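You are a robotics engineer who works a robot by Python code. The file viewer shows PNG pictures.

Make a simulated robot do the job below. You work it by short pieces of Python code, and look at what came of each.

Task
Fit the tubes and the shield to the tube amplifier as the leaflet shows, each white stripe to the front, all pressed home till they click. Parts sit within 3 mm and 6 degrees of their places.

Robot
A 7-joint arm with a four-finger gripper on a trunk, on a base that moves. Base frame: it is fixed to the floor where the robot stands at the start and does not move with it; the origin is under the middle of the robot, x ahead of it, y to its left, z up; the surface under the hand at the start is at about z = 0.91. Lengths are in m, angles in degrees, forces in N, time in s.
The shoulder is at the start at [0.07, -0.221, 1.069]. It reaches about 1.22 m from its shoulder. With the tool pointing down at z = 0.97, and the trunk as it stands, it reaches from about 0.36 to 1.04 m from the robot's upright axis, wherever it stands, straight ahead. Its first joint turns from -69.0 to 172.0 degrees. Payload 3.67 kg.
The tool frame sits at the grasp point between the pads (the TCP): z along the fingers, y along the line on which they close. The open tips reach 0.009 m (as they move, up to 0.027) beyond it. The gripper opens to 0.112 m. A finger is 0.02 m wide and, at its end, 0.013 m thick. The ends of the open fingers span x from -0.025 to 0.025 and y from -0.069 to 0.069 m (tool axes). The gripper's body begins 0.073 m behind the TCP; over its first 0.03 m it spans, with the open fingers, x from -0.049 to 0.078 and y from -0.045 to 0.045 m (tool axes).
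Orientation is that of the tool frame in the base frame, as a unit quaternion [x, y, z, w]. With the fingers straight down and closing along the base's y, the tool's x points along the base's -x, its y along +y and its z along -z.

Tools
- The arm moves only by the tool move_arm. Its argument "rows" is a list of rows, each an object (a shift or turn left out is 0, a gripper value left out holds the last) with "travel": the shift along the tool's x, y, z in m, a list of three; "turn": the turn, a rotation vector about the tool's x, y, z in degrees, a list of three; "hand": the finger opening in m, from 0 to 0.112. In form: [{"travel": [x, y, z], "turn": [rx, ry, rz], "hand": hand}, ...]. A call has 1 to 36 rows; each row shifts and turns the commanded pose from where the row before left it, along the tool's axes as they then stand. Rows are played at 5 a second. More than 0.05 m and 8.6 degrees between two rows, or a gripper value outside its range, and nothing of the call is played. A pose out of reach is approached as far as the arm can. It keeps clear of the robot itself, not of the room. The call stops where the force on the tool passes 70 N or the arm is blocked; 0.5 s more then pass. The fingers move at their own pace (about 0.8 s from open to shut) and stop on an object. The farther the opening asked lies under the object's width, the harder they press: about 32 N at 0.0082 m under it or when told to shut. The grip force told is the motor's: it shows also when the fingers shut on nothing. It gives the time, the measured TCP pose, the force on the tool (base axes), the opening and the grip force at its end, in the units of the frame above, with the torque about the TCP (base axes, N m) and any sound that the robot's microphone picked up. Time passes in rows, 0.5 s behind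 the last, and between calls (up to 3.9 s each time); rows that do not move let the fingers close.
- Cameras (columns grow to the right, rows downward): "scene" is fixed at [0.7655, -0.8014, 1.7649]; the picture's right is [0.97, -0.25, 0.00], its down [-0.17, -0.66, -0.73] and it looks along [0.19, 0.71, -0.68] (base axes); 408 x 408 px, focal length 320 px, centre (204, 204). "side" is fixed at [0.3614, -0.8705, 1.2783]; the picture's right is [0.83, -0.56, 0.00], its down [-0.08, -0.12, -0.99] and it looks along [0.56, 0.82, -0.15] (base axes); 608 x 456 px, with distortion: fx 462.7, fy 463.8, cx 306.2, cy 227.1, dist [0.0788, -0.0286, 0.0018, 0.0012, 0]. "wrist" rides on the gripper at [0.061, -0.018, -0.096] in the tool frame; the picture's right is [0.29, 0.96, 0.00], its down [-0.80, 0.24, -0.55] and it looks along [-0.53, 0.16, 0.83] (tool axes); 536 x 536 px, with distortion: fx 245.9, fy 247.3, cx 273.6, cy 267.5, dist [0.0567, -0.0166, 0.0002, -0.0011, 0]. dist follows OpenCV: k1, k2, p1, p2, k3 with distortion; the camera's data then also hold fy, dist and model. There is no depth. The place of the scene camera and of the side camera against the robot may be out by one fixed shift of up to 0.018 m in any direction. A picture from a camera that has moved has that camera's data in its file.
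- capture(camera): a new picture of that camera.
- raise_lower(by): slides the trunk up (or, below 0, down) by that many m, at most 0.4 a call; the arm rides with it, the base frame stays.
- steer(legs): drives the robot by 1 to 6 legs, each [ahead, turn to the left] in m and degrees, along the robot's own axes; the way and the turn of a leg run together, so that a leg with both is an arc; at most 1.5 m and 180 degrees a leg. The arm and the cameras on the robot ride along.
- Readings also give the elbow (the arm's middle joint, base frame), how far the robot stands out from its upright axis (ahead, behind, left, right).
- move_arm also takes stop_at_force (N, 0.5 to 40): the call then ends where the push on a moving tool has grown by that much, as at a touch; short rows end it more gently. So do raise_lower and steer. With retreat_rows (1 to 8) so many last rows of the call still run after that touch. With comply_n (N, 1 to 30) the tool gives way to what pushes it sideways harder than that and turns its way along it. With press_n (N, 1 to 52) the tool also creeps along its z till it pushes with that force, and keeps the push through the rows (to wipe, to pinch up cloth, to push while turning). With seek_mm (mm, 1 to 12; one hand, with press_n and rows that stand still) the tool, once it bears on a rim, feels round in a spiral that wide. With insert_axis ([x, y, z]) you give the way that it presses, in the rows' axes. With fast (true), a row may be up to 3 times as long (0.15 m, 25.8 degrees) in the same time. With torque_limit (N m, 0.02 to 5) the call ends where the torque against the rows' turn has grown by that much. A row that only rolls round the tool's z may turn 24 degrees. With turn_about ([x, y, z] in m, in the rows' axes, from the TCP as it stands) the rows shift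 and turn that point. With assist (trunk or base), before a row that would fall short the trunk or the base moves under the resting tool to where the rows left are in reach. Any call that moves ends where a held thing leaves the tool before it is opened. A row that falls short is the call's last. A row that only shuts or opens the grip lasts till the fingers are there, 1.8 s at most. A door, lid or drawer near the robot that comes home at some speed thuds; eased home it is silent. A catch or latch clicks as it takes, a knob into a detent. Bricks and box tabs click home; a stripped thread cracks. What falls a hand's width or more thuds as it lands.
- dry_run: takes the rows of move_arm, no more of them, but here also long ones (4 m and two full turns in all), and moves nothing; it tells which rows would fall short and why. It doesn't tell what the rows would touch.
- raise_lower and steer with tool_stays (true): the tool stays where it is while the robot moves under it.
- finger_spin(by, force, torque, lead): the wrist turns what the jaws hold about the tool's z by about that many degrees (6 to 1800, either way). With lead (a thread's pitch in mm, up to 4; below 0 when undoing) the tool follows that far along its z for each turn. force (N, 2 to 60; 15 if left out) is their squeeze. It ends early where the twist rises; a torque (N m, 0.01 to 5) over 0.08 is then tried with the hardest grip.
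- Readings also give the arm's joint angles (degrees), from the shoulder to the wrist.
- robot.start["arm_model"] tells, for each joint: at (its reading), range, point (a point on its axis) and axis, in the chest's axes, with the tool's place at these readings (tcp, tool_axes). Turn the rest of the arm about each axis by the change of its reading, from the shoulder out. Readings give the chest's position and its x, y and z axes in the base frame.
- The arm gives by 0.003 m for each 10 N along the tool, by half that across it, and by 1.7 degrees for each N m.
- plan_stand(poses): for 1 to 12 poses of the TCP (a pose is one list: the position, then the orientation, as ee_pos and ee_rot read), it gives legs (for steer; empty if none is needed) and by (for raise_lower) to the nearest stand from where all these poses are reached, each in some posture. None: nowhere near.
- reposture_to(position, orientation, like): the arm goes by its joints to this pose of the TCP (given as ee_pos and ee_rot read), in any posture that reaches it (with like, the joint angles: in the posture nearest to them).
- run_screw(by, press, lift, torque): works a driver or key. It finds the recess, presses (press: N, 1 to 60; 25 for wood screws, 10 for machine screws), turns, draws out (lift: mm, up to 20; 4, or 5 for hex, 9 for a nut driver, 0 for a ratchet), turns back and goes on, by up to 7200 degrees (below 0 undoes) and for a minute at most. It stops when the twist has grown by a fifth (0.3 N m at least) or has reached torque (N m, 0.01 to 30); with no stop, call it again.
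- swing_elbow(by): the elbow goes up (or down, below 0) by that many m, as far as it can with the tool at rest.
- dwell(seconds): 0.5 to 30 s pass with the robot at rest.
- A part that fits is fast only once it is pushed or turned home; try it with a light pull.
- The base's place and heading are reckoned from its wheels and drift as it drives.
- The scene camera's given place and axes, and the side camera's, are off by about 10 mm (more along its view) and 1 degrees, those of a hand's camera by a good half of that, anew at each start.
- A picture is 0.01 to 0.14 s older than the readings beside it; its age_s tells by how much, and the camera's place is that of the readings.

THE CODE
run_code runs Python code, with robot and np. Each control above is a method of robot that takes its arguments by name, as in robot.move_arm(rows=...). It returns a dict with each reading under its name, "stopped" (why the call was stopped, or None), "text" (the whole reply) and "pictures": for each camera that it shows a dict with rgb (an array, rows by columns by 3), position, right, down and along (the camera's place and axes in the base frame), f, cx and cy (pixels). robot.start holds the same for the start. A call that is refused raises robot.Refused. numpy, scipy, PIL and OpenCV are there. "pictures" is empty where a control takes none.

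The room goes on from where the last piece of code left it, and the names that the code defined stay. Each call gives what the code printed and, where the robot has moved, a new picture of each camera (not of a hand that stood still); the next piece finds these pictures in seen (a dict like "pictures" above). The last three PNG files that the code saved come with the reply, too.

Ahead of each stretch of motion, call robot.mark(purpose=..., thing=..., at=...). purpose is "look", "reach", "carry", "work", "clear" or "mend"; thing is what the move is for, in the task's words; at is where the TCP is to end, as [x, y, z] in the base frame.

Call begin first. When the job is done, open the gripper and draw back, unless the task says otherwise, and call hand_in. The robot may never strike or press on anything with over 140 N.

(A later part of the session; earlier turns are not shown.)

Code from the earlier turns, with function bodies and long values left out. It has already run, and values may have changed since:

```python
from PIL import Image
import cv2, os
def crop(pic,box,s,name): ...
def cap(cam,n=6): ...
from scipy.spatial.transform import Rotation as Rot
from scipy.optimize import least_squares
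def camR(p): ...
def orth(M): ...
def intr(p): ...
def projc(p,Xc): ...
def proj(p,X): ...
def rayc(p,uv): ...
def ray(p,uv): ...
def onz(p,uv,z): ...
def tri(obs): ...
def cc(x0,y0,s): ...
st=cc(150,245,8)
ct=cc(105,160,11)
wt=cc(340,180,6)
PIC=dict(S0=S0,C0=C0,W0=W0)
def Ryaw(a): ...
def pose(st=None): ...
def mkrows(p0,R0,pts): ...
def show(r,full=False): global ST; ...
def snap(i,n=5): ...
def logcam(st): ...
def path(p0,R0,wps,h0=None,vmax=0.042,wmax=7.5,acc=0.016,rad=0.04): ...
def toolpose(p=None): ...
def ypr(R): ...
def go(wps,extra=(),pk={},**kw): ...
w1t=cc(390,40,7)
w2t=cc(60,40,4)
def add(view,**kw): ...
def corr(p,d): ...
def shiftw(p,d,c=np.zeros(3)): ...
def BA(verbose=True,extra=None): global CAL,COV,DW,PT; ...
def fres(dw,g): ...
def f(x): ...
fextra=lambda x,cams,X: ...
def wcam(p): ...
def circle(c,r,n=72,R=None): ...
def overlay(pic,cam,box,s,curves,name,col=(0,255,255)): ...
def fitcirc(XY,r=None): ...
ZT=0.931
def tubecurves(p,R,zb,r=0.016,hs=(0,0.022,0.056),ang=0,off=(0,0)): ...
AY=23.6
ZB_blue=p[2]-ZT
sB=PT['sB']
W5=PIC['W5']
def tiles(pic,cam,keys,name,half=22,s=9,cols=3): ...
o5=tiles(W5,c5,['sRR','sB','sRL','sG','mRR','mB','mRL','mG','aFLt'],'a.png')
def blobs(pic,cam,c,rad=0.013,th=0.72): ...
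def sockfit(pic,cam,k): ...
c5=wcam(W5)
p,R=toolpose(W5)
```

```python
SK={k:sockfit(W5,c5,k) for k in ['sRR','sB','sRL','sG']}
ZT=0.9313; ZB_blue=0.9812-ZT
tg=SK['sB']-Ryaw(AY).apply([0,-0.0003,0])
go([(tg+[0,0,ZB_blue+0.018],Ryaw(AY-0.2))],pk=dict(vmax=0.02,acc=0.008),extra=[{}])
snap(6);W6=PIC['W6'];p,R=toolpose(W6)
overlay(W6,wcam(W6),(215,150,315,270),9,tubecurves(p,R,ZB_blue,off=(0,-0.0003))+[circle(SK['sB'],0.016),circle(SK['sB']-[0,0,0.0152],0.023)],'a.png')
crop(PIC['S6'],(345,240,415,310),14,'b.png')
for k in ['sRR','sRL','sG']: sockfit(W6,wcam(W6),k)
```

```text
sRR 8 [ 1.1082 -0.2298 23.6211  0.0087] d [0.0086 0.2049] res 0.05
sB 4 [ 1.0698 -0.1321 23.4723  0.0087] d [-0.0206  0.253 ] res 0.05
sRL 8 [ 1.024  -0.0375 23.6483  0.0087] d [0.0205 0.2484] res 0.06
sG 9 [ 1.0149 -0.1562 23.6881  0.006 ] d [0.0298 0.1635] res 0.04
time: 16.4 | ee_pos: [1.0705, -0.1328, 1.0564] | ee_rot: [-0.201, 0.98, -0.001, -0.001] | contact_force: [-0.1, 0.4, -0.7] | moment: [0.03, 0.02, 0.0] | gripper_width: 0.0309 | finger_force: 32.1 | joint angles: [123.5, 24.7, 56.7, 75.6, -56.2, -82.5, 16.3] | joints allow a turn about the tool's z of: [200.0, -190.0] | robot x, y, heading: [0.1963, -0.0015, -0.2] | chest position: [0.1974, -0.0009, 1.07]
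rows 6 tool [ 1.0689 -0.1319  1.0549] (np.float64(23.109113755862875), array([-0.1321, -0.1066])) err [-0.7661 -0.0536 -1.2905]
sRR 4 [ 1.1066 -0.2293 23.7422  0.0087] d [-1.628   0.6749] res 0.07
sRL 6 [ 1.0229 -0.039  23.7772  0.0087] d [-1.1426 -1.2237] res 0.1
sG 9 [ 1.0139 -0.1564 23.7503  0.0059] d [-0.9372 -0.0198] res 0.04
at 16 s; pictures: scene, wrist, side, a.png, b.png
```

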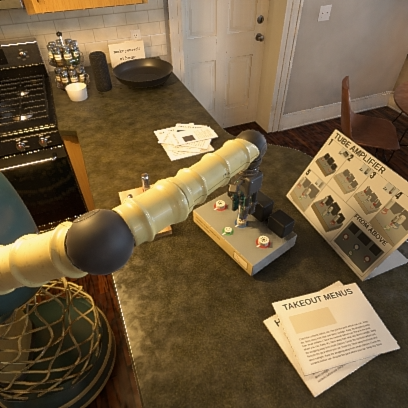

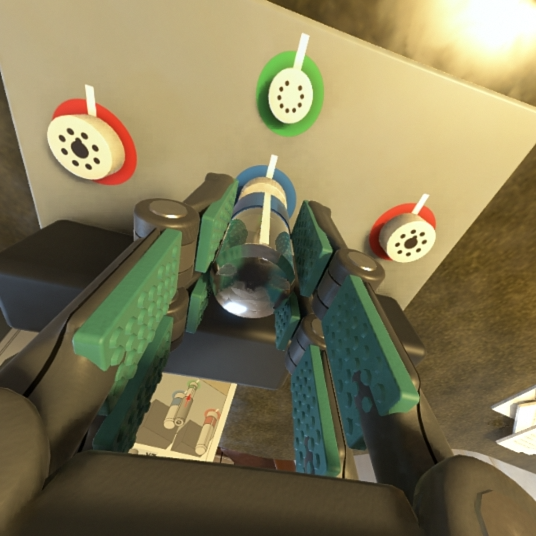

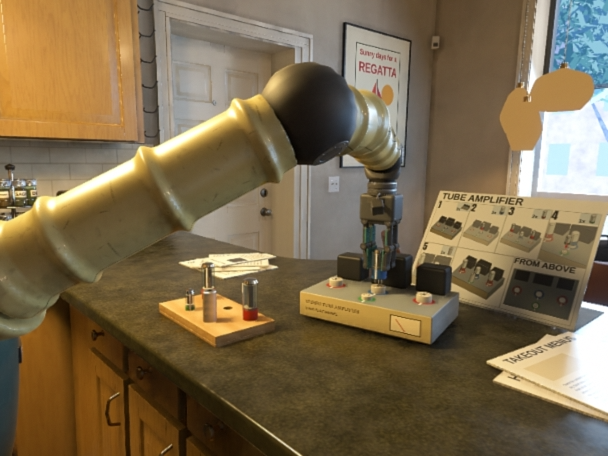

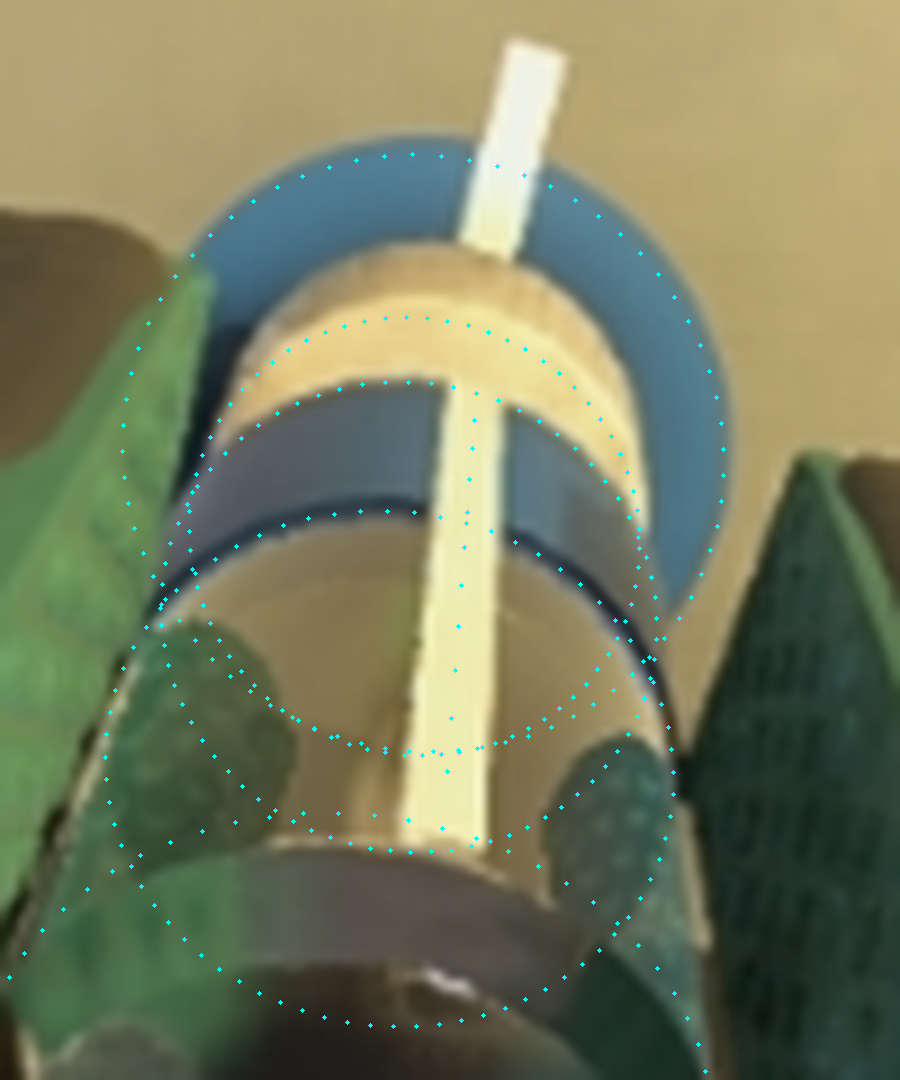

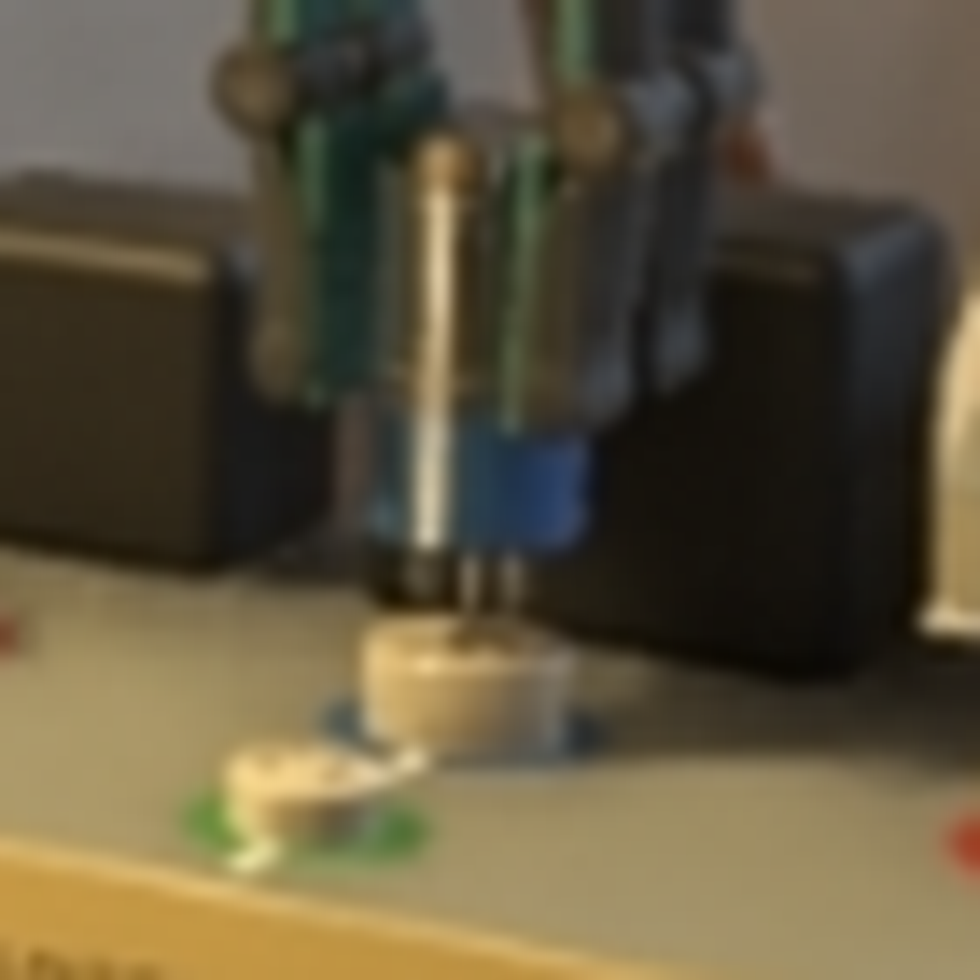

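```python
def holes(k):
    rp=0.00595 if k=='sG' else 0.00873; a=np.arange(1,10)*36 if k=='sG' else np.arange(8)*45+22.5
    t=np.radians(a+180+AY); return SK[k]+rp*np.c_[np.cos(t),np.sin(t),0*t]
def locate(pic,keys,pts=()):
    cam0=wcam(pic); cam=cam0
    for it in range(2):
        XS=[q[0] for q in pts];UV=[q[1] for q in pts]
        for k in keys:
            H=holes(k); bs=blobs(pic,cam,SK[k],0.0088 if k=='sG' else 0.013)
            c=[]
            for b in bs:
                d=np.linalg.norm(H-onz(cam,b[0],SK[k][2]),axis=1)
                if d.min()<(0.0018 if k=='sG' else 0.0028): c.append((H[d.argmin()],b[0],b[1]))
            if not c: continue
            med=np.median([q[2] for q in c])
            for q in c:
                if 0.5*med<q[2]<1.6*med: XS.append(q[0]);UV.append(q[1])
        XS=np.array(XS);UV=np.array(UV)
        f=lambda x:np.r_[((proj(shiftw(cam0,x,cam0['position']),XS)-UV)/0.3).ravel(),x[:3]/0.0012,x[3:]/0.002]
        s=least_squares(f,np.zeros(6),x_scale=.001,loss='soft_l1'); cam=shiftw(cam0,s.x,cam0['position'])
    p,R=toolpose(pic); dR=Rot.from_rotvec(s.x[3:]); p2=dR.apply(p-cam0['position'])+cam0['position']+s.x[:3]
    print('locate n',len(XS),'rms',np.sqrt(np.mean(s.fun[:-6]**2)).round(2)*0.3,'tool',p2,ypr(dR*R),'shift',(p2-p)*1000)
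    return cam,p2,dR*R
cam,p,R=locate(W6,['sRR','sRL','sG'])
print('tube bottom - socket',(p+R.apply([0,-0.0002,ZB_blue])-SK['sB'])*1000)
overlay(W6,cam,(215,150,315,270),9,tubecurves(p,R,ZB_blue,r=0.0163,hs=(0,0.021),off=(0,-0.0001))+[circle(SK['sB'],0.0163),circle(SK['sB']-[0,0,0.0152],0.023)],'a.png')
overlay(PIC['S6'],CAL['S0'],(345,240,415,310),14,[c[::3] for c in tubecurves(p,R,ZB_blue,r=0.0163,hs=(0,0.021))+[circle(SK['sB'],0.0163),circle(SK['sG'],0.0115)]],'b.png')
```

```text
locate n 25 rms 0.054 tool [ 1.07   -0.132   1.0563] (np.float64(23.059455991086914), array([-0.139 ,  0.0157])) shift [ 1.0489 -0.0582  1.4176]
tube bottom - socket [ 0.12   -0.0073 18.127 ]
at 16 s; pictures: a.png, b.png
```

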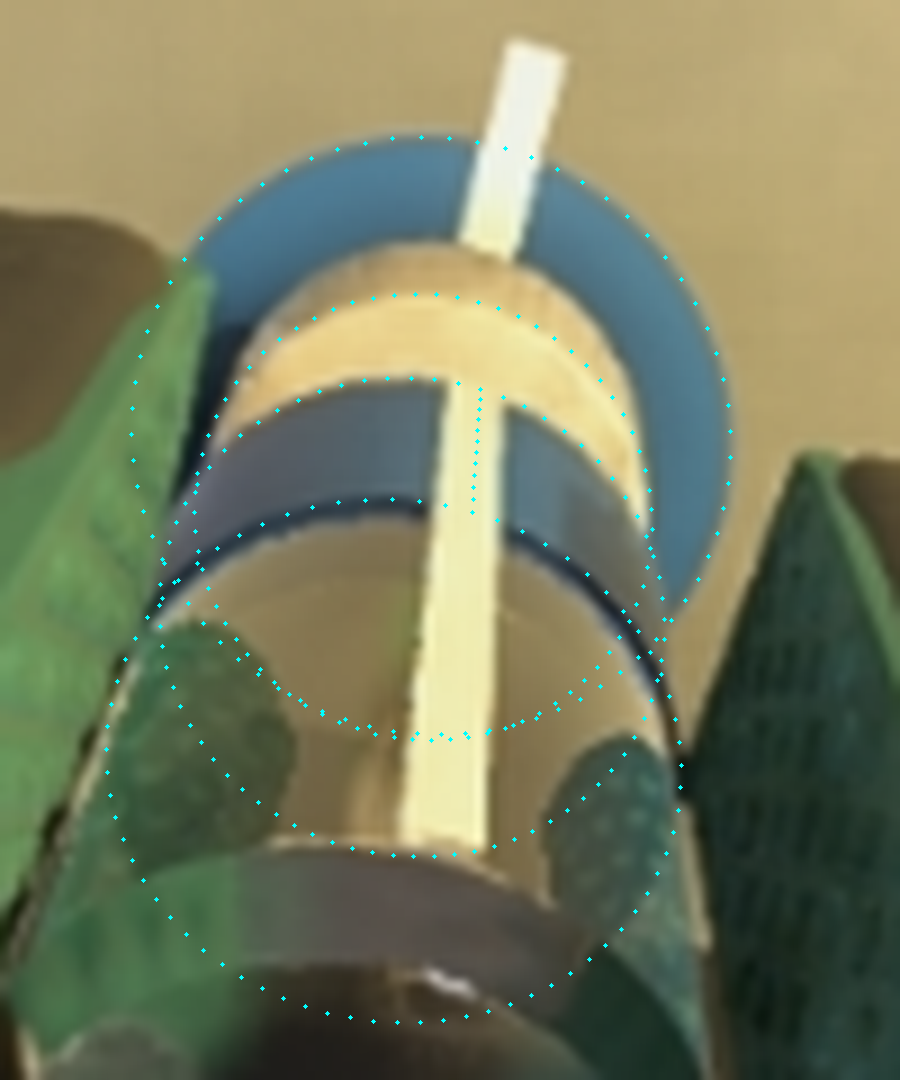

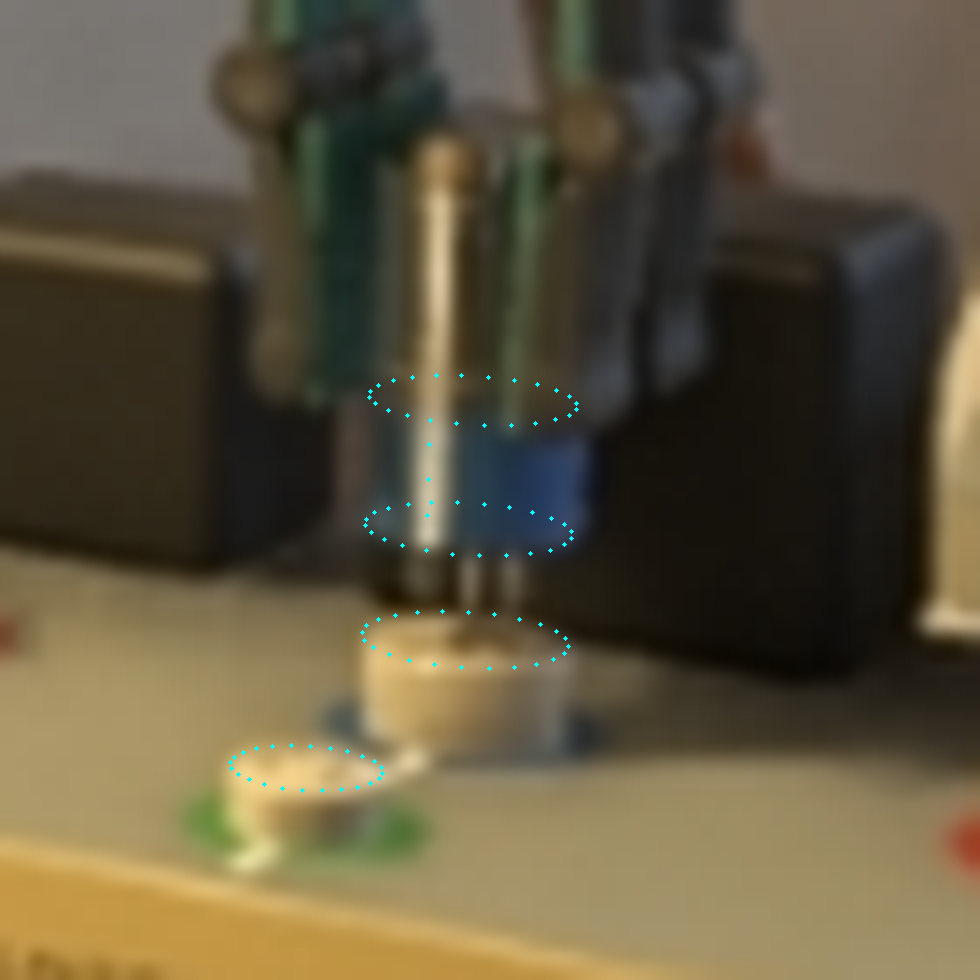

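```python
robot.mark(purpose='work',thing='blue tube',at=[float(x) for x in SK['sB']+[0,0,ZB_blue]])
r=show(robot.move_arm(rows=[dict(travel=[0,0,0.003])]*7,stop_at_force=9))
def status(k,zb,keys,name=None):
    w=cap('wrist',3); cam,p,R=locate(w,keys); print('bottom - socket mm',(p+R.apply([0,0,zb])-SK[k])*1000); return w,cam,p,R
w,cam,p,R=status('sB',ZB_blue,['sRR','sRL','sG'])
overlay(w,cam,(215,150,315,270),9,tubecurves(p,R,ZB_blue,r=0.0163,hs=(0,0.021),off=(0,-0.0001)),'a.png')
crop(cap('side'),(345,240,415,310),14,'b.png')
```

```text
time: 18.1 | ee_pos: [1.0698, -0.1338, 1.0372] | ee_rot: [-0.204, 0.979, -0.001, 0.002] | contact_force: [-1.8, -0.1, 6.2] | moment: [0.01, 0.08, -0.01] | gripper_width: 0.0309 | finger_force: 31.9 | joint angles: [123.0, 24.9, 55.9, 76.7, -56.8, -80.7, 16.3] | joints allow a turn about the tool's z of: [200.0, -190.0] | robot x, y, heading: [0.1963, -0.0015, -0.2] | chest position: [0.1972, -0.0008, 1.0701] | heard: snap
locate n 25 rms 0.054 tool [ 1.0697 -0.1318  1.0386] (np.float64(23.59084417378895), array([ 0.1273, -0.0492])) shift [-0.5874  0.5337 -0.3506]
bottom - socket mm [0.0052 0.3209 0.3521]
at 18 s; pictures: scene, wrist, side, a.png, b.png
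```

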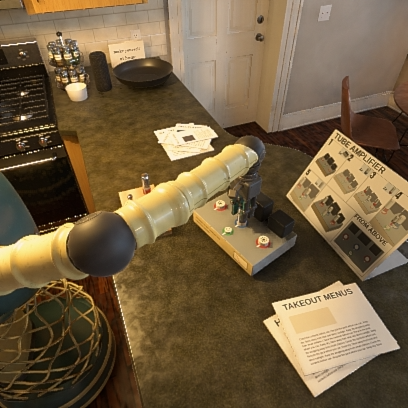

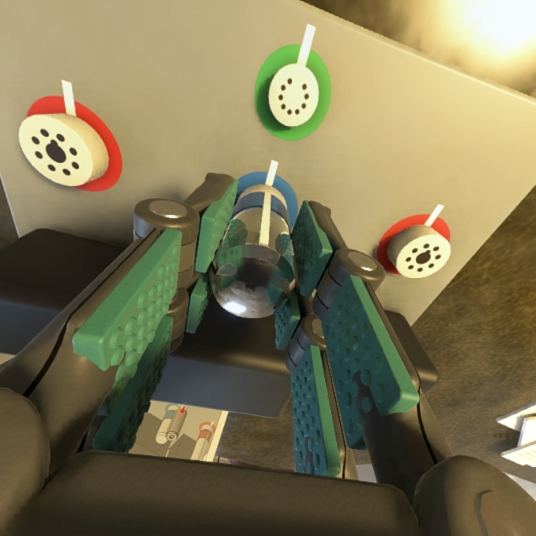

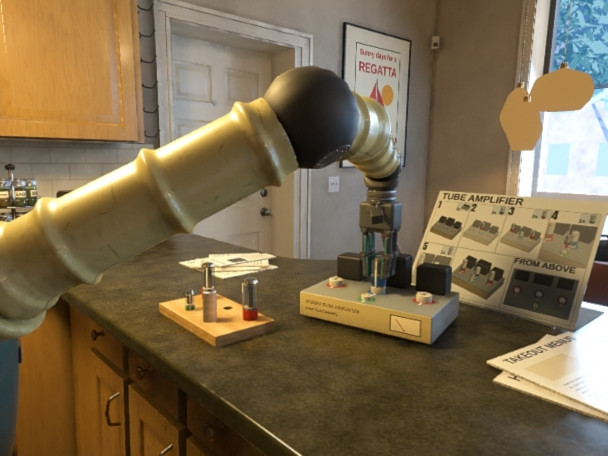

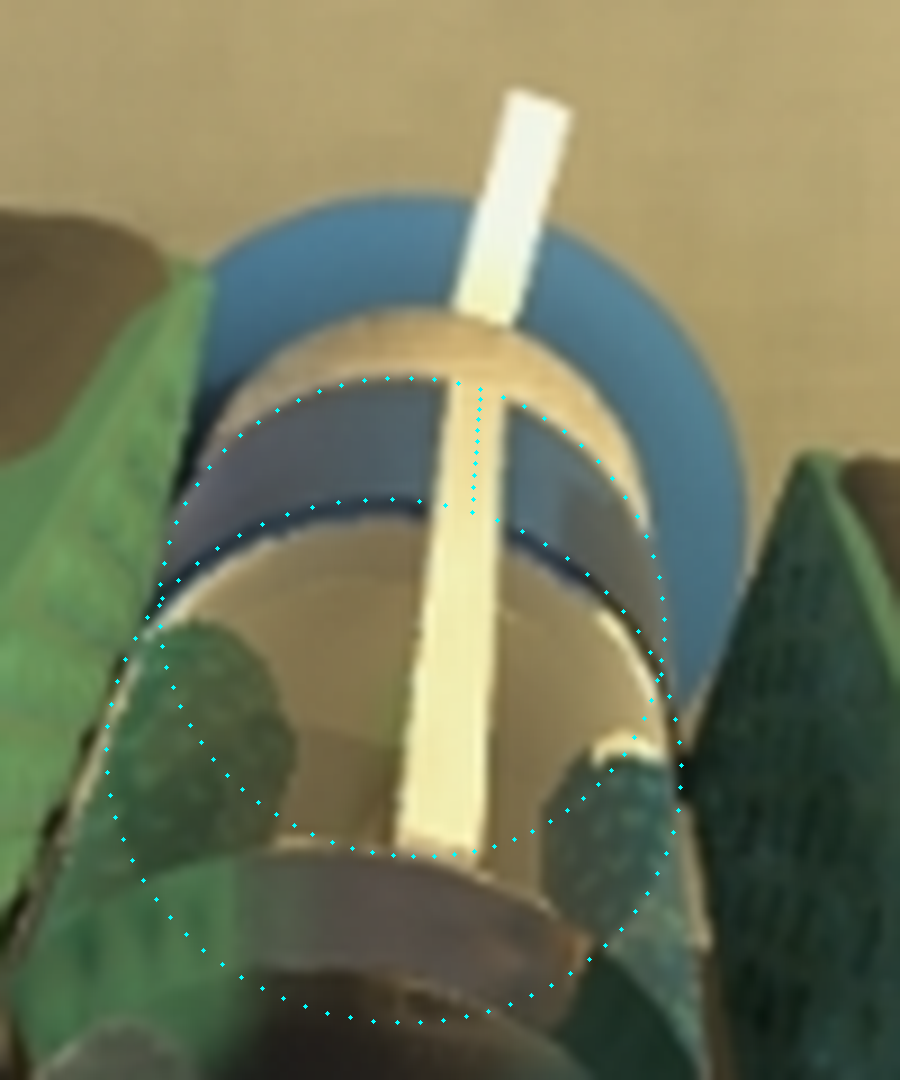

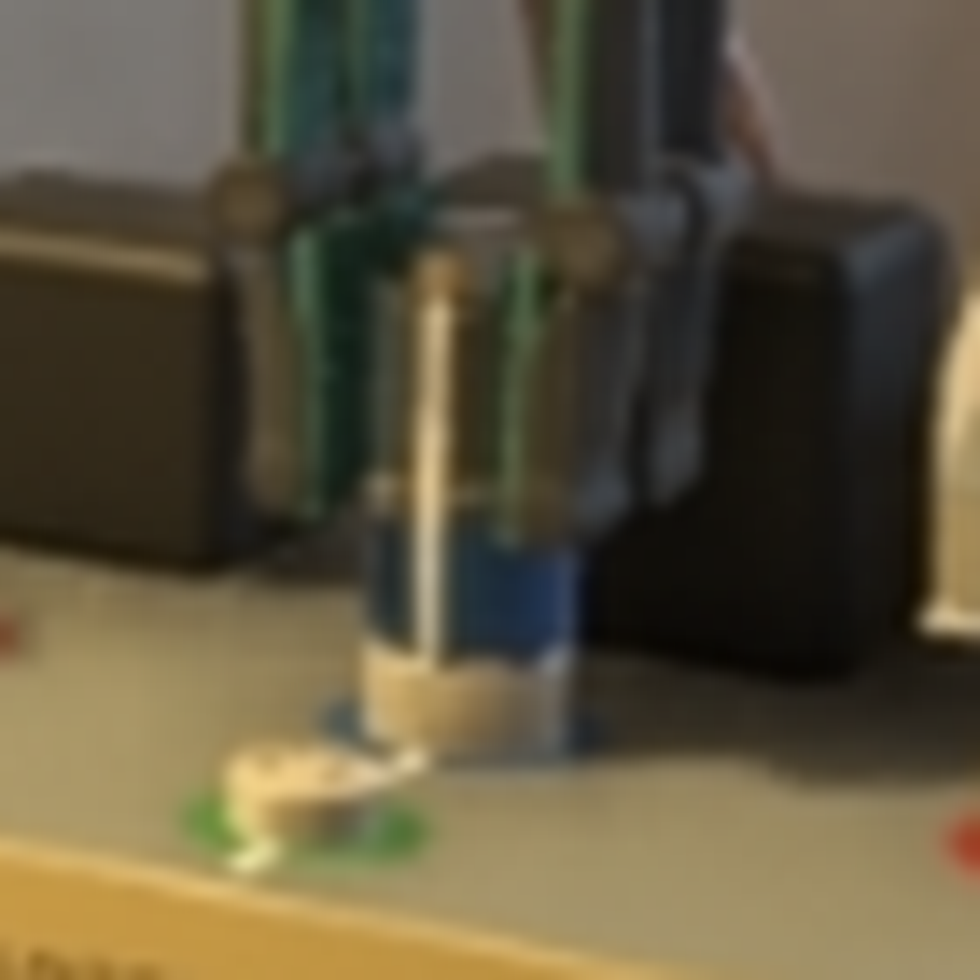

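```python
r=show(robot.move_arm(rows=[dict(travel=[0,0,-0.002]),dict(travel=[0,0,-0.002]),{},{}]))
w,cam,p,R=status('sB',ZB_blue,['sRR','sRL','sG'])
```

```text
time: 19.0 | ee_pos: [1.0698, -0.1338, 1.0372] | ee_rot: [-0.204, 0.979, -0.001, 0.002] | contact_force: [-2.0, -0.6, -1.3] | mean force: [-1.99, -1.38, -1.4] | moment: [0.05, 0.05, 0.02] | gripper_width: 0.0309 | finger_force: 31.6 | joint angles: [123.1, 24.8, 55.8, 76.8, -56.7, -80.7, 16.3] | joints allow a turn about the tool's z of: [200.0, -190.0] | robot x, y, heading: [0.1963, -0.0015, -0.3] | chest position: [0.1975, -0.0011, 1.0699]
locate n 25 rms 0.054 tool [ 1.0697 -0.1318  1.0385] (np.float64(23.58620164958174), array([ 0.1033, -0.0684])) shift [-0.662   0.5158 -0.3281]
bottom - socket mm [-0.0145  0.3277  0.3372]
at 19 s; pictures: scene, wrist, side
```

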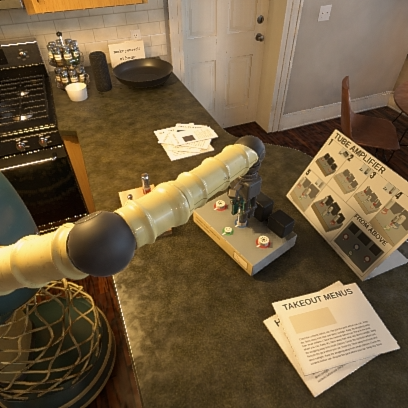

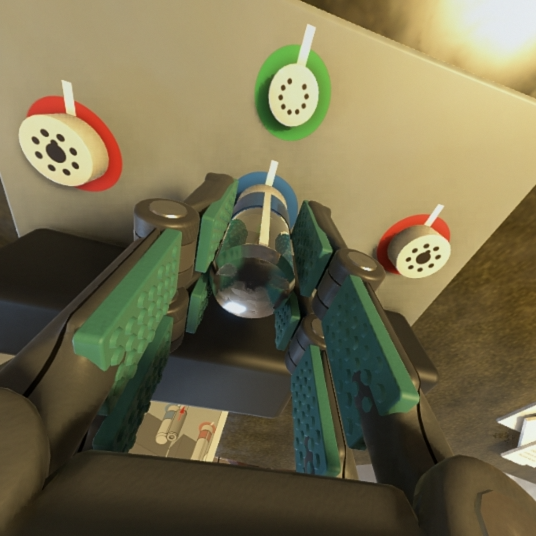

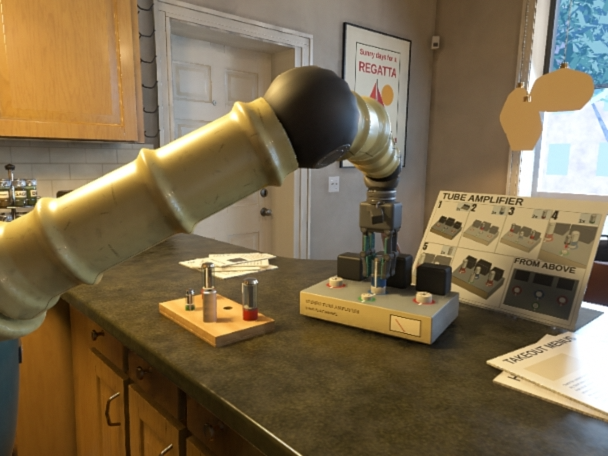

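```python
r=show(robot.move_arm(rows=[dict(travel=[0,0,-0.0013]),{},{}]))
w,cam,p,R=status('sB',ZB_blue,['sRR','sRL','sG'])
c3=CAL['W3']
n3=cc(100,280,6);f3=cc(330,0,6)
print('near red',fitcirc(onz(c3,np.array([n3(*q) for q in [(515,101),(560,104),(610,120),(655,150),(680,190)]]),ZT)[:,:2],0.0163))
print('near red W1',fitcirc(onz(CAL['W1'],np.array([w1t(*q) for q in [(340,638),(290,658),(255,700),(244,745),(262,785)]]),ZT)[:,:2],0.0163))
print('far red',fitcirc(onz(c3,np.array([f3(*q) for q in [(205,40),(140,140),(100,260),(92,340),(105,470),(150,550),(215,590)]]),ZT)[:,:2],0.0163),onz(c3,f3(90,377),ZT))
g2=cc(0,0,2)
print('green',fitcirc(onz(c3,np.array([g2(*q) for q in [(398,35),(408,65),(410,95),(400,122),(380,135),(355,134)]]),ZT)[:,:2]))
print('green W2',fitcirc(onz(CAL['W2'],np.array([w2t(*q) for q in [(700,105),(718,135),(722,170),(712,198),(695,210)]]),ZT)[:,:2]))
print(tri([(CAL['S0'],st(466,150)),(CAL['C0'],ct(441,168)),(CAL['W0'],wt(868,655)),(CAL['W2'],w2t(1082,365))]))
print(tri([(CAL['S0'],st(318,352)),(CAL['C0'],ct(274,392)),(CAL['W0'],wt(789,353)),(CAL['W2'],w2t(635,138))]))
print(tri([(CAL['S0'],st(801,270)),(CAL['C0'],ct(568,515)),(CAL['W1'],w1t(570,775))]))
```

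```text
time: 19.7 | ee_pos: [1.0698, -0.1338, 1.0372] | ee_rot: [-0.204, 0.979, -0.001, 0.001] | contact_force: [-3.1, 0.8, -4.5] | mean force: [-2.13, 0.18, -3.86] | moment: [0.04, 0.02, 0.0] | gripper_width: 0.0309 | finger_force: 31.4 | joint angles: [123.1, 24.9, 55.7, 76.8, -56.7, -80.7, 16.3] | joints allow a turn about the tool's z of: [200.0, -190.0] | robot x, y, heading: [0.1963, -0.0015, -0.2] | chest position: [0.1977, -0.001, 1.07]
locate n 25 rms 0.051000000000000004 tool [ 1.0697 -0.1318  1.0385] (np.float64(23.591367383573353), array([ 0.0859, -0.059 ])) shift [-0.6145  0.5875 -0.3154]
bottom - socket mm [-0.016   0.324   0.3397]
near red (array([ 0.8026, -0.0314,  0.015 ]), np.float64(9.288515576787171e-05))
near red W1 (array([ 0.8015, -0.0287,  0.015 ]), np.float64(0.0006423191605339322))
far red (array([0.7829, 0.1488, 0.015 ]), np.float64(0.0002798370054204885)) [0.7737 0.1354 0.9313]
green (array([0.7188, 0.0963, 0.0099]), np.float64(0.00013288676185647767))
green W2 (array([0.7181, 0.0967, 0.01  ]), np.float64(0.00015079643361536055))
(array([0.7838, 0.1494, 1.0165]), [array([0.1, 0.1]), array([-0.5,  0.1]), array([-0., -0.]), array([1.2, 2.3])])
(array([0.7176, 0.0963, 0.9777]), [array([-0. ,  0.5]), array([-0.3, -0.2]), array([-0.7,  0.7]), array([-0.5, -0.6])])
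(array([ 0.8015, -0.0315,  1.019 ]), [array([0.3, 0.1]), array([-0.4,  0.1]), array([-0.1,  0.7])])
at 20 s; pictures: scene, wrist, side
```

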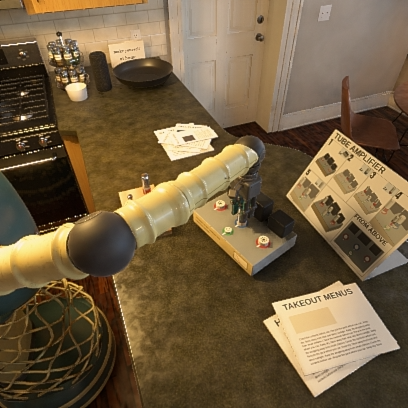

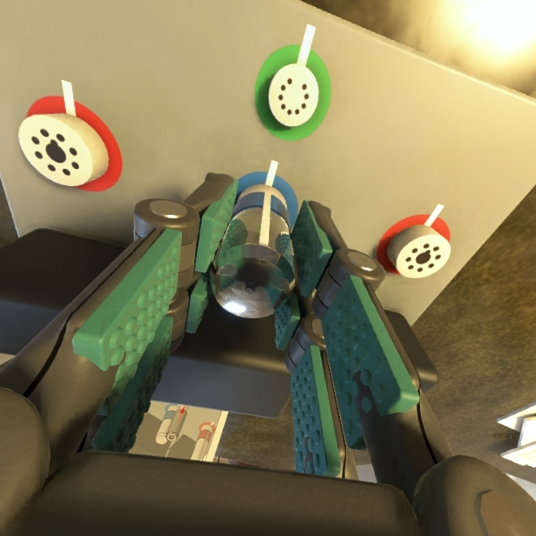

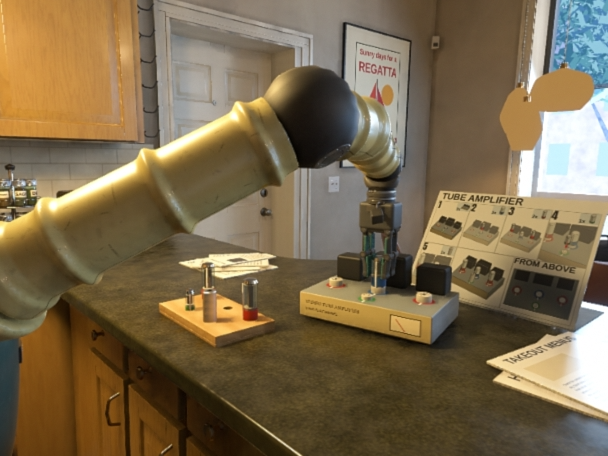

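```python
def go2(p0,R0,wps,pre=(),extra=(),pk={},**kw):
    rows=list(pre)+mkrows(p0,R0,path(p0,R0,wps,**pk))+list(extra)
    r=robot.move_arm(rows=rows,**kw); show(r); logcam(r)
    p,R=toolpose(); print('rows',len(rows),'tool',p,ypr(R),'err',(p-np.array(wps[-1][0]))*1000)
    return r
robot.mark(purpose='clear',thing='blue tube',at=[float(p[0]),float(p[1]),1.10])
pc=p+[0.0003,0,0.002]
go2(pc,R,[([p[0],p[1],1.10],R)],pre=[dict(hand=0.05)],pk=dict(vmax=0.035,acc=0.02))
robot.mark(purpose='reach',thing='red tube',at=[0.802,-0.031,0.988])
go2(np.array([p[0],p[1],1.10]),R,[([0.802,-0.031,1.11],Ryaw(-10)),([0.802,-0.031,1.062],Ryaw(-10))],pk=dict(vmax=0.042,acc=0.012,rad=0.05))
snap(7);W7=PIC['W7'];c7=wcam(W7);p,R=toolpose(W7)
overlay(W7,c7,(205,140,315,270),8,tubecurves(p,R,p[2]-ZT,r=0.0163,hs=(0,0.021,0.078)),'a.png')
```

```text
time: 22.2 | ee_pos: [1.0709, -0.1327, 1.101] | ee_rot: [-0.204, 0.979, -0.001, 0.002] | contact_force: [-0.5, -0.6, 0.3] | moment: [-0.01, -0.01, -0.01] | gripper_width: 0.0501 | finger_force: 0.0 | joint angles: [125.8, 23.8, 56.9, 73.2, -54.5, -85.3, 14.5] | joints allow a turn about the tool's z of: [200.0, -190.0] | robot x, y, heading: [0.1963, -0.0015, -0.2] | chest position: [0.1975, -0.0011, 1.0701]
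rows 5 tool [ 1.0717 -0.1333  1.1008] (np.float64(23.57519342800242), array([ 0.0359, -0.0376])) err [ 1.9538 -1.5396  0.8036]
time: 25.2 | ee_pos: [0.8037, -0.0326, 1.0609] | ee_rot: [0.088, 0.996, -0.001, 0.0] | contact_force: [-0.6, 0.9, 0.1] | moment: [0.04, 0.06, 0.0] | gripper_width: 0.0501 | finger_force: 0.0 | joint angles: [142.7, 26.0, 52.6, 113.8, -48.4, -68.4, 73.4] | joints allow a turn about the tool's z of: [150.0, -260.0] | robot x, y, heading: [0.1962, -0.0015, -0.2] | chest position: [0.1973, -0.0008, 1.0698]
rows 12 tool [ 0.8037 -0.0316  1.0606] (np.float64(-9.984761430417208), array([-0.0748, -0.1198])) err [ 1.7031 -0.5881 -1.3978]
at 25 s; pictures: scene, wrist, side, a.png
```

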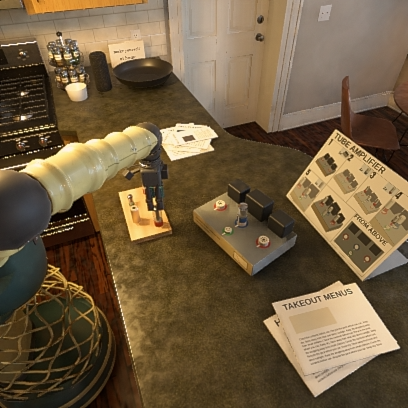

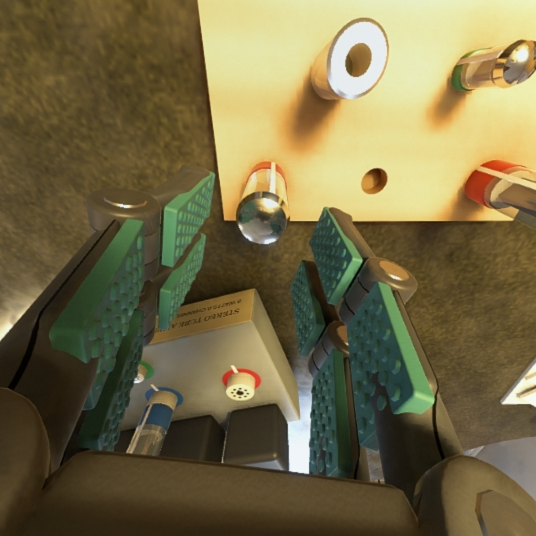

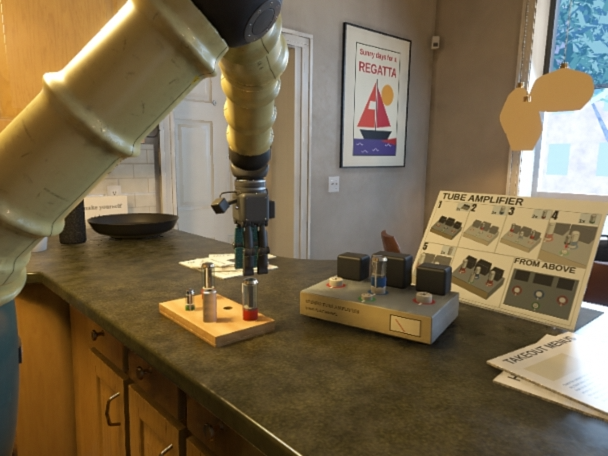

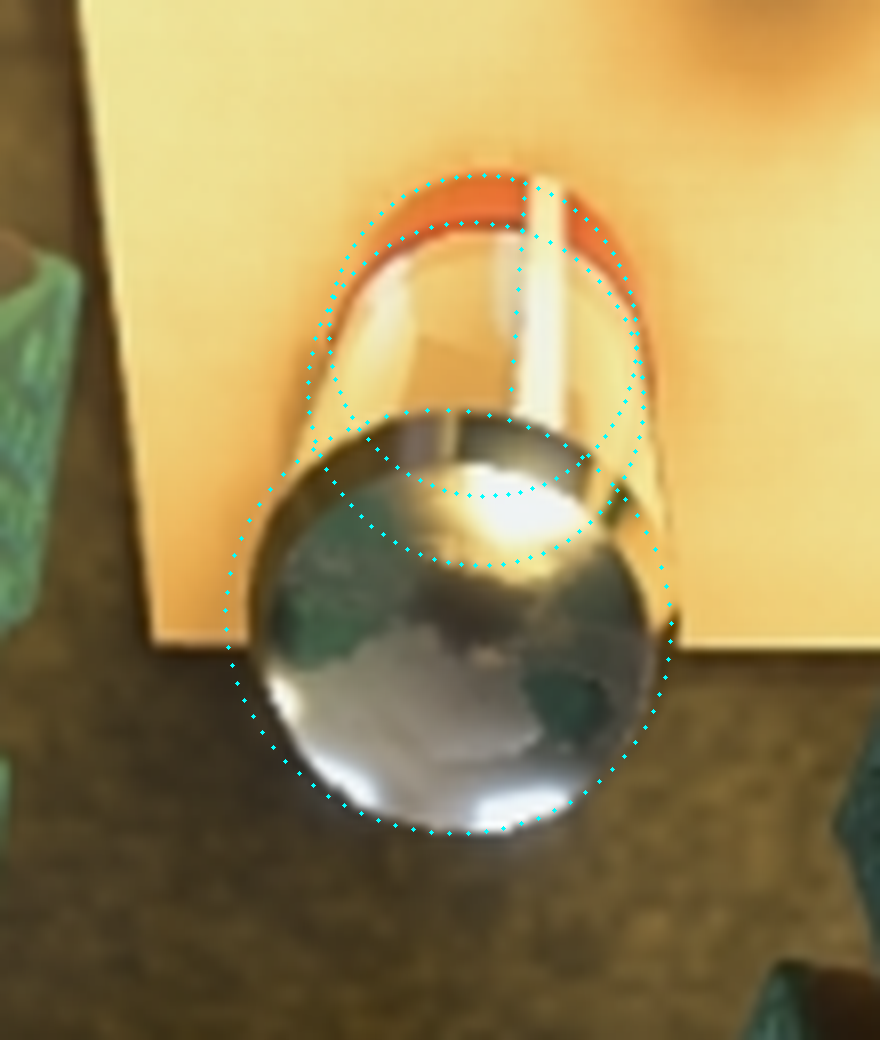

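```python
def tubefit(cam,sil,arc,stripe,zbot,r,rg=None,c0=None):
    rg=rg or r
    def f(x):
        o=cam['position'][:2];out=[]
        for uv in sil:
            d=ray(cam,uv)[:2];d/=np.linalg.norm(d); e=x[:2]-o; out.append(abs(d[0]*e[1]-d[1]*e[0])-rg)
        for uv in arc: out.append(np.linalg.norm(onz(cam,uv,zbot)[:2]-x[:2])-r)
        s=x[:2]+(r+0.0002)*np.array([np.cos(x[2]),np.sin(x[2])])
        for uv in stripe:
            d=ray(cam,uv)[:2];d/=np.linalg.norm(d); e=s-o; out.append(d[0]*e[1]-d[1]*e[0])
        return np.array(out)*1000
    e=cam['position'][:2]-c0[:2]
    s=least_squares(f,[c0[0],c0[1],np.arctan2(e[1],e[0])],x_scale=[.001,.001,.1]); yaw=(np.degrees(s.x[2]))%360-180
    print('centre',s.x[:2],'yaw',yaw,'res',s.fun.round(2)); return s.x[:2],yaw
q=cc(205,140,8)
c,yw=tubefit(c7,[q(251,570),q(680,615)],[q(400,207),q(440,178),q(490,169),q(600,210),q(630,260)],[q(545,200),q(539,405)],ZT,0.0163,0.016,p)
go2(p,R,[([c[0],c[1],1.04],Ryaw(yw)),([c[0],c[1],0.988],Ryaw(yw))],pk=dict(vmax=0.03,acc=0.01,rad=0.01))
W8=PIC['W8']=cap('wrist');c8=wcam(W8);p,R=toolpose(W8)
overlay(W8,c8,(190,170,330,400),5,tubecurves(p,R,p[2]-ZT,r=0.0163,hs=(0,0.021,0.078)),'a.png')
```

```text
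centre [ 0.8029 -0.0305] yaw -12.535177297268831 res [-0.24 -0.34 -0.3   0.16  0.11  0.33 -0.25  0.06 -0.06]
time: 26.9 | ee_pos: [0.8018, -0.0301, 0.987] | ee_rot: [0.109, 0.994, 0.003, 0.001] | contact_force: [0.5, 0.5, 0.4] | moment: [-0.01, 0.02, 0.0] | gripper_width: 0.0501 | finger_force: 0.0 | joint angles: [139.2, 24.5, 49.1, 117.0, -53.0, -60.9, 78.7] | joints allow a turn about the tool's z of: [150.0, -260.0] | robot x, y, heading: [0.1963, -0.0015, -0.2] | chest position: [0.1974, -0.0008, 1.0701]
rows 6 tool [ 0.8037 -0.0297  0.9874] (np.float64(-12.621384676880398), array([-0.0995,  0.3336])) err [ 0.8215  0.8718 -0.5833]
at 27 s; pictures: scene, wrist, side, a.png
```

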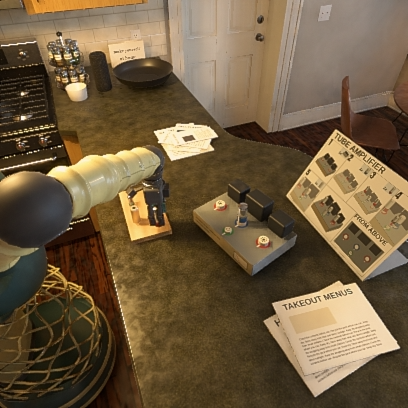

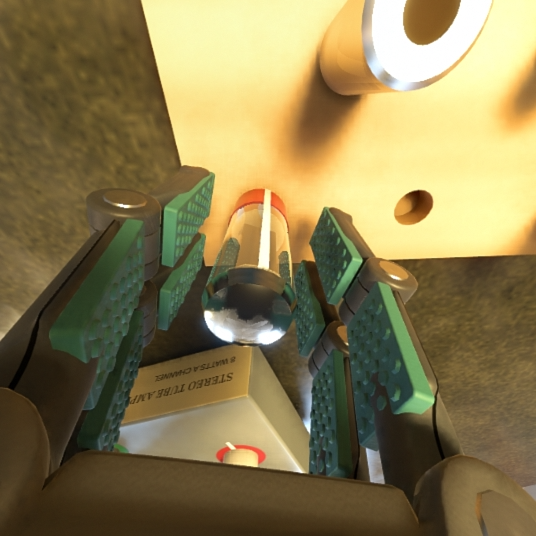

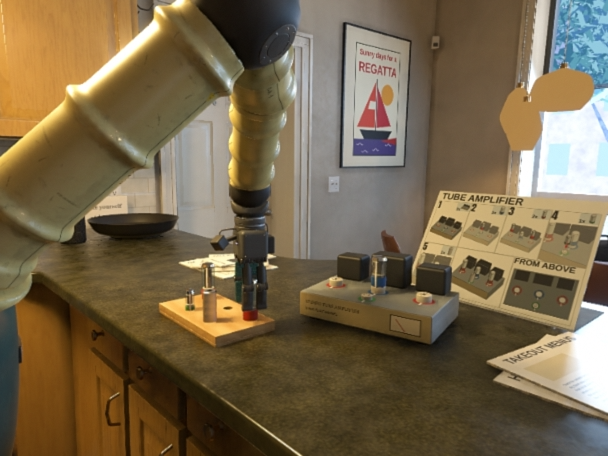

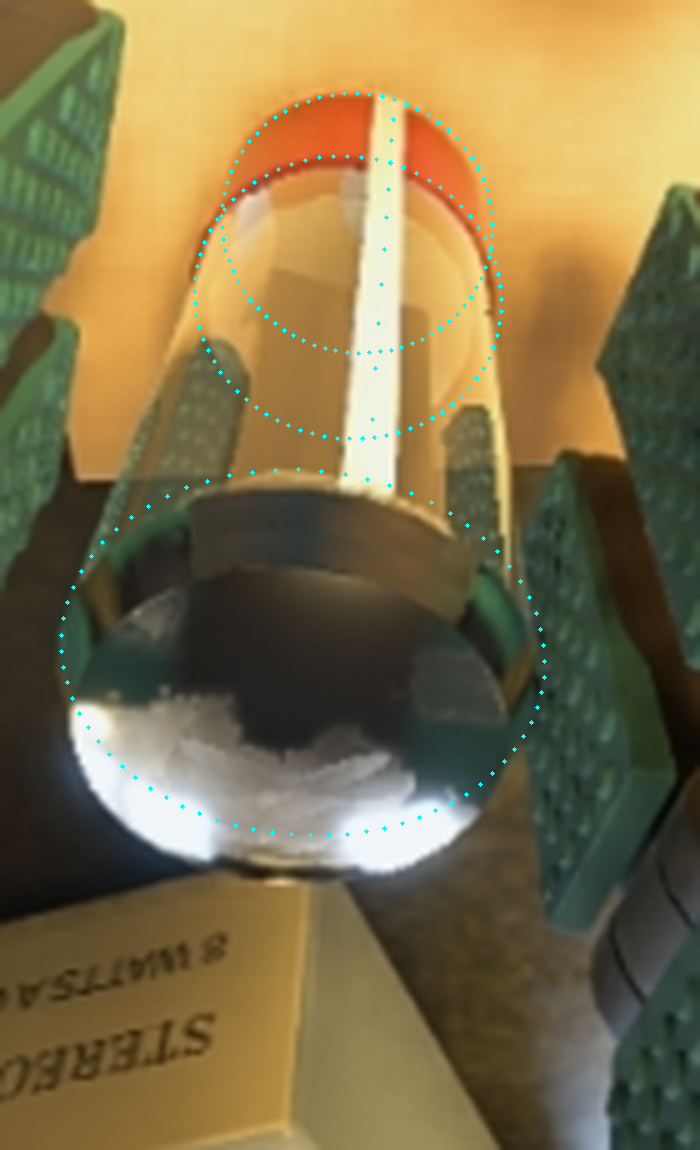

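```python
ZB=0.9875-ZT
r=show(robot.move_arm(rows=[dict(hand=0.018)]))
assert r['gripper_width']>0.026 and r['finger_force']>20
k='sRR';s_=SK[k]
p=np.array([0.8028,-0.0301,0.9875]);R=Ryaw(-12.55)
robot.mark(purpose='carry',thing='red tube',at=[float(s_[0]),float(s_[1]),float(s_[2]+ZB)])
go2(p,R,[([p[0],p[1],1.02],R),([p[0],p[1],1.125],Ryaw(-8)),([s_[0],s_[1],1.13],Ryaw(AY)),(s_+[0,0,ZB+0.02],Ryaw(AY))],pk=dict(vmax=0.04,acc=0.008,rad=0.05),extra=[{}])
w,cam,p,R=status(k,ZB,['sG'])
def sockcurves(k):
    d=np.array([np.cos(np.radians(AY+180)),np.sin(np.radians(AY+180)),0]); b=np.array([SK[k][0],SK[k][1],0.9731])
    r0,r1,r2=(0.0115,0.019,0.0258) if k=='sG' else (0.0163,0.0231,0.030)
    return [circle(SK[k],r0),circle(b,r1),np.linspace(b+d*r0,b+d*r2,6)]
overlay(w,cam,(215,140,315,270),8,tubecurves(p,R,ZB,r=0.0163,hs=(0,0.021))+sockcurves(k),'a.png')
crop(cap('side'),(390,245,460,315),12,'b.png')
```

```text
time: 27.4 | ee_pos: [0.802, -0.0304, 0.9867] | ee_rot: [0.109, 0.994, 0.003, 0.001] | contact_force: [0.2, 0.6, 0.6] | mean force: [-0.01, -0.33, -0.25] | moment: [0.0, 0.02, -0.01] | gripper_width: 0.03 | finger_force: 31.8 | joint angles: [139.2, 24.5, 49.1, 117.0, -53.0, -60.9, 78.6] | joints allow a turn about the tool's z of: [150.0, -260.0] | robot x, y, heading: [0.1963, -0.0015, -0.2] | chest position: [0.1975, -0.0009, 1.0701]
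time: 31.7 | ee_pos: [1.1076, -0.2301, 1.0649] | ee_rot: [-0.201, 0.98, 0.0, 0.002] | contact_force: [-0.5, -0.6, -0.7] | moment: [-0.01, -0.03, 0.01] | gripper_width: 0.03 | finger_force: 31.3 | joint angles: [123.0, 28.1, 54.2, 68.7, -56.6, -84.8, 6.5] | joints allow a turn about the tool's z of: [210.0, -180.0] | robot x, y, heading: [0.1963, -0.0015, -0.2] | chest position: [0.1975, -0.0011, 1.0707]
rows 20 tool [ 1.1072 -0.2301  1.0661] (np.float64(23.134417549425613), array([0.0248, 0.0592])) err [-1.0476 -0.323   1.6497]
locate n 9 rms 0.06 tool [ 1.1068 -0.2297  1.0658] (np.float64(23.137347817083008), array([0.0194, 0.066 ])) shift [-0.3875  0.4684 -0.2197]
bottom - socket mm [-1.416   0.2101 21.43  ]
at 32 s; pictures: scene, wrist, side, a.png, b.png
```

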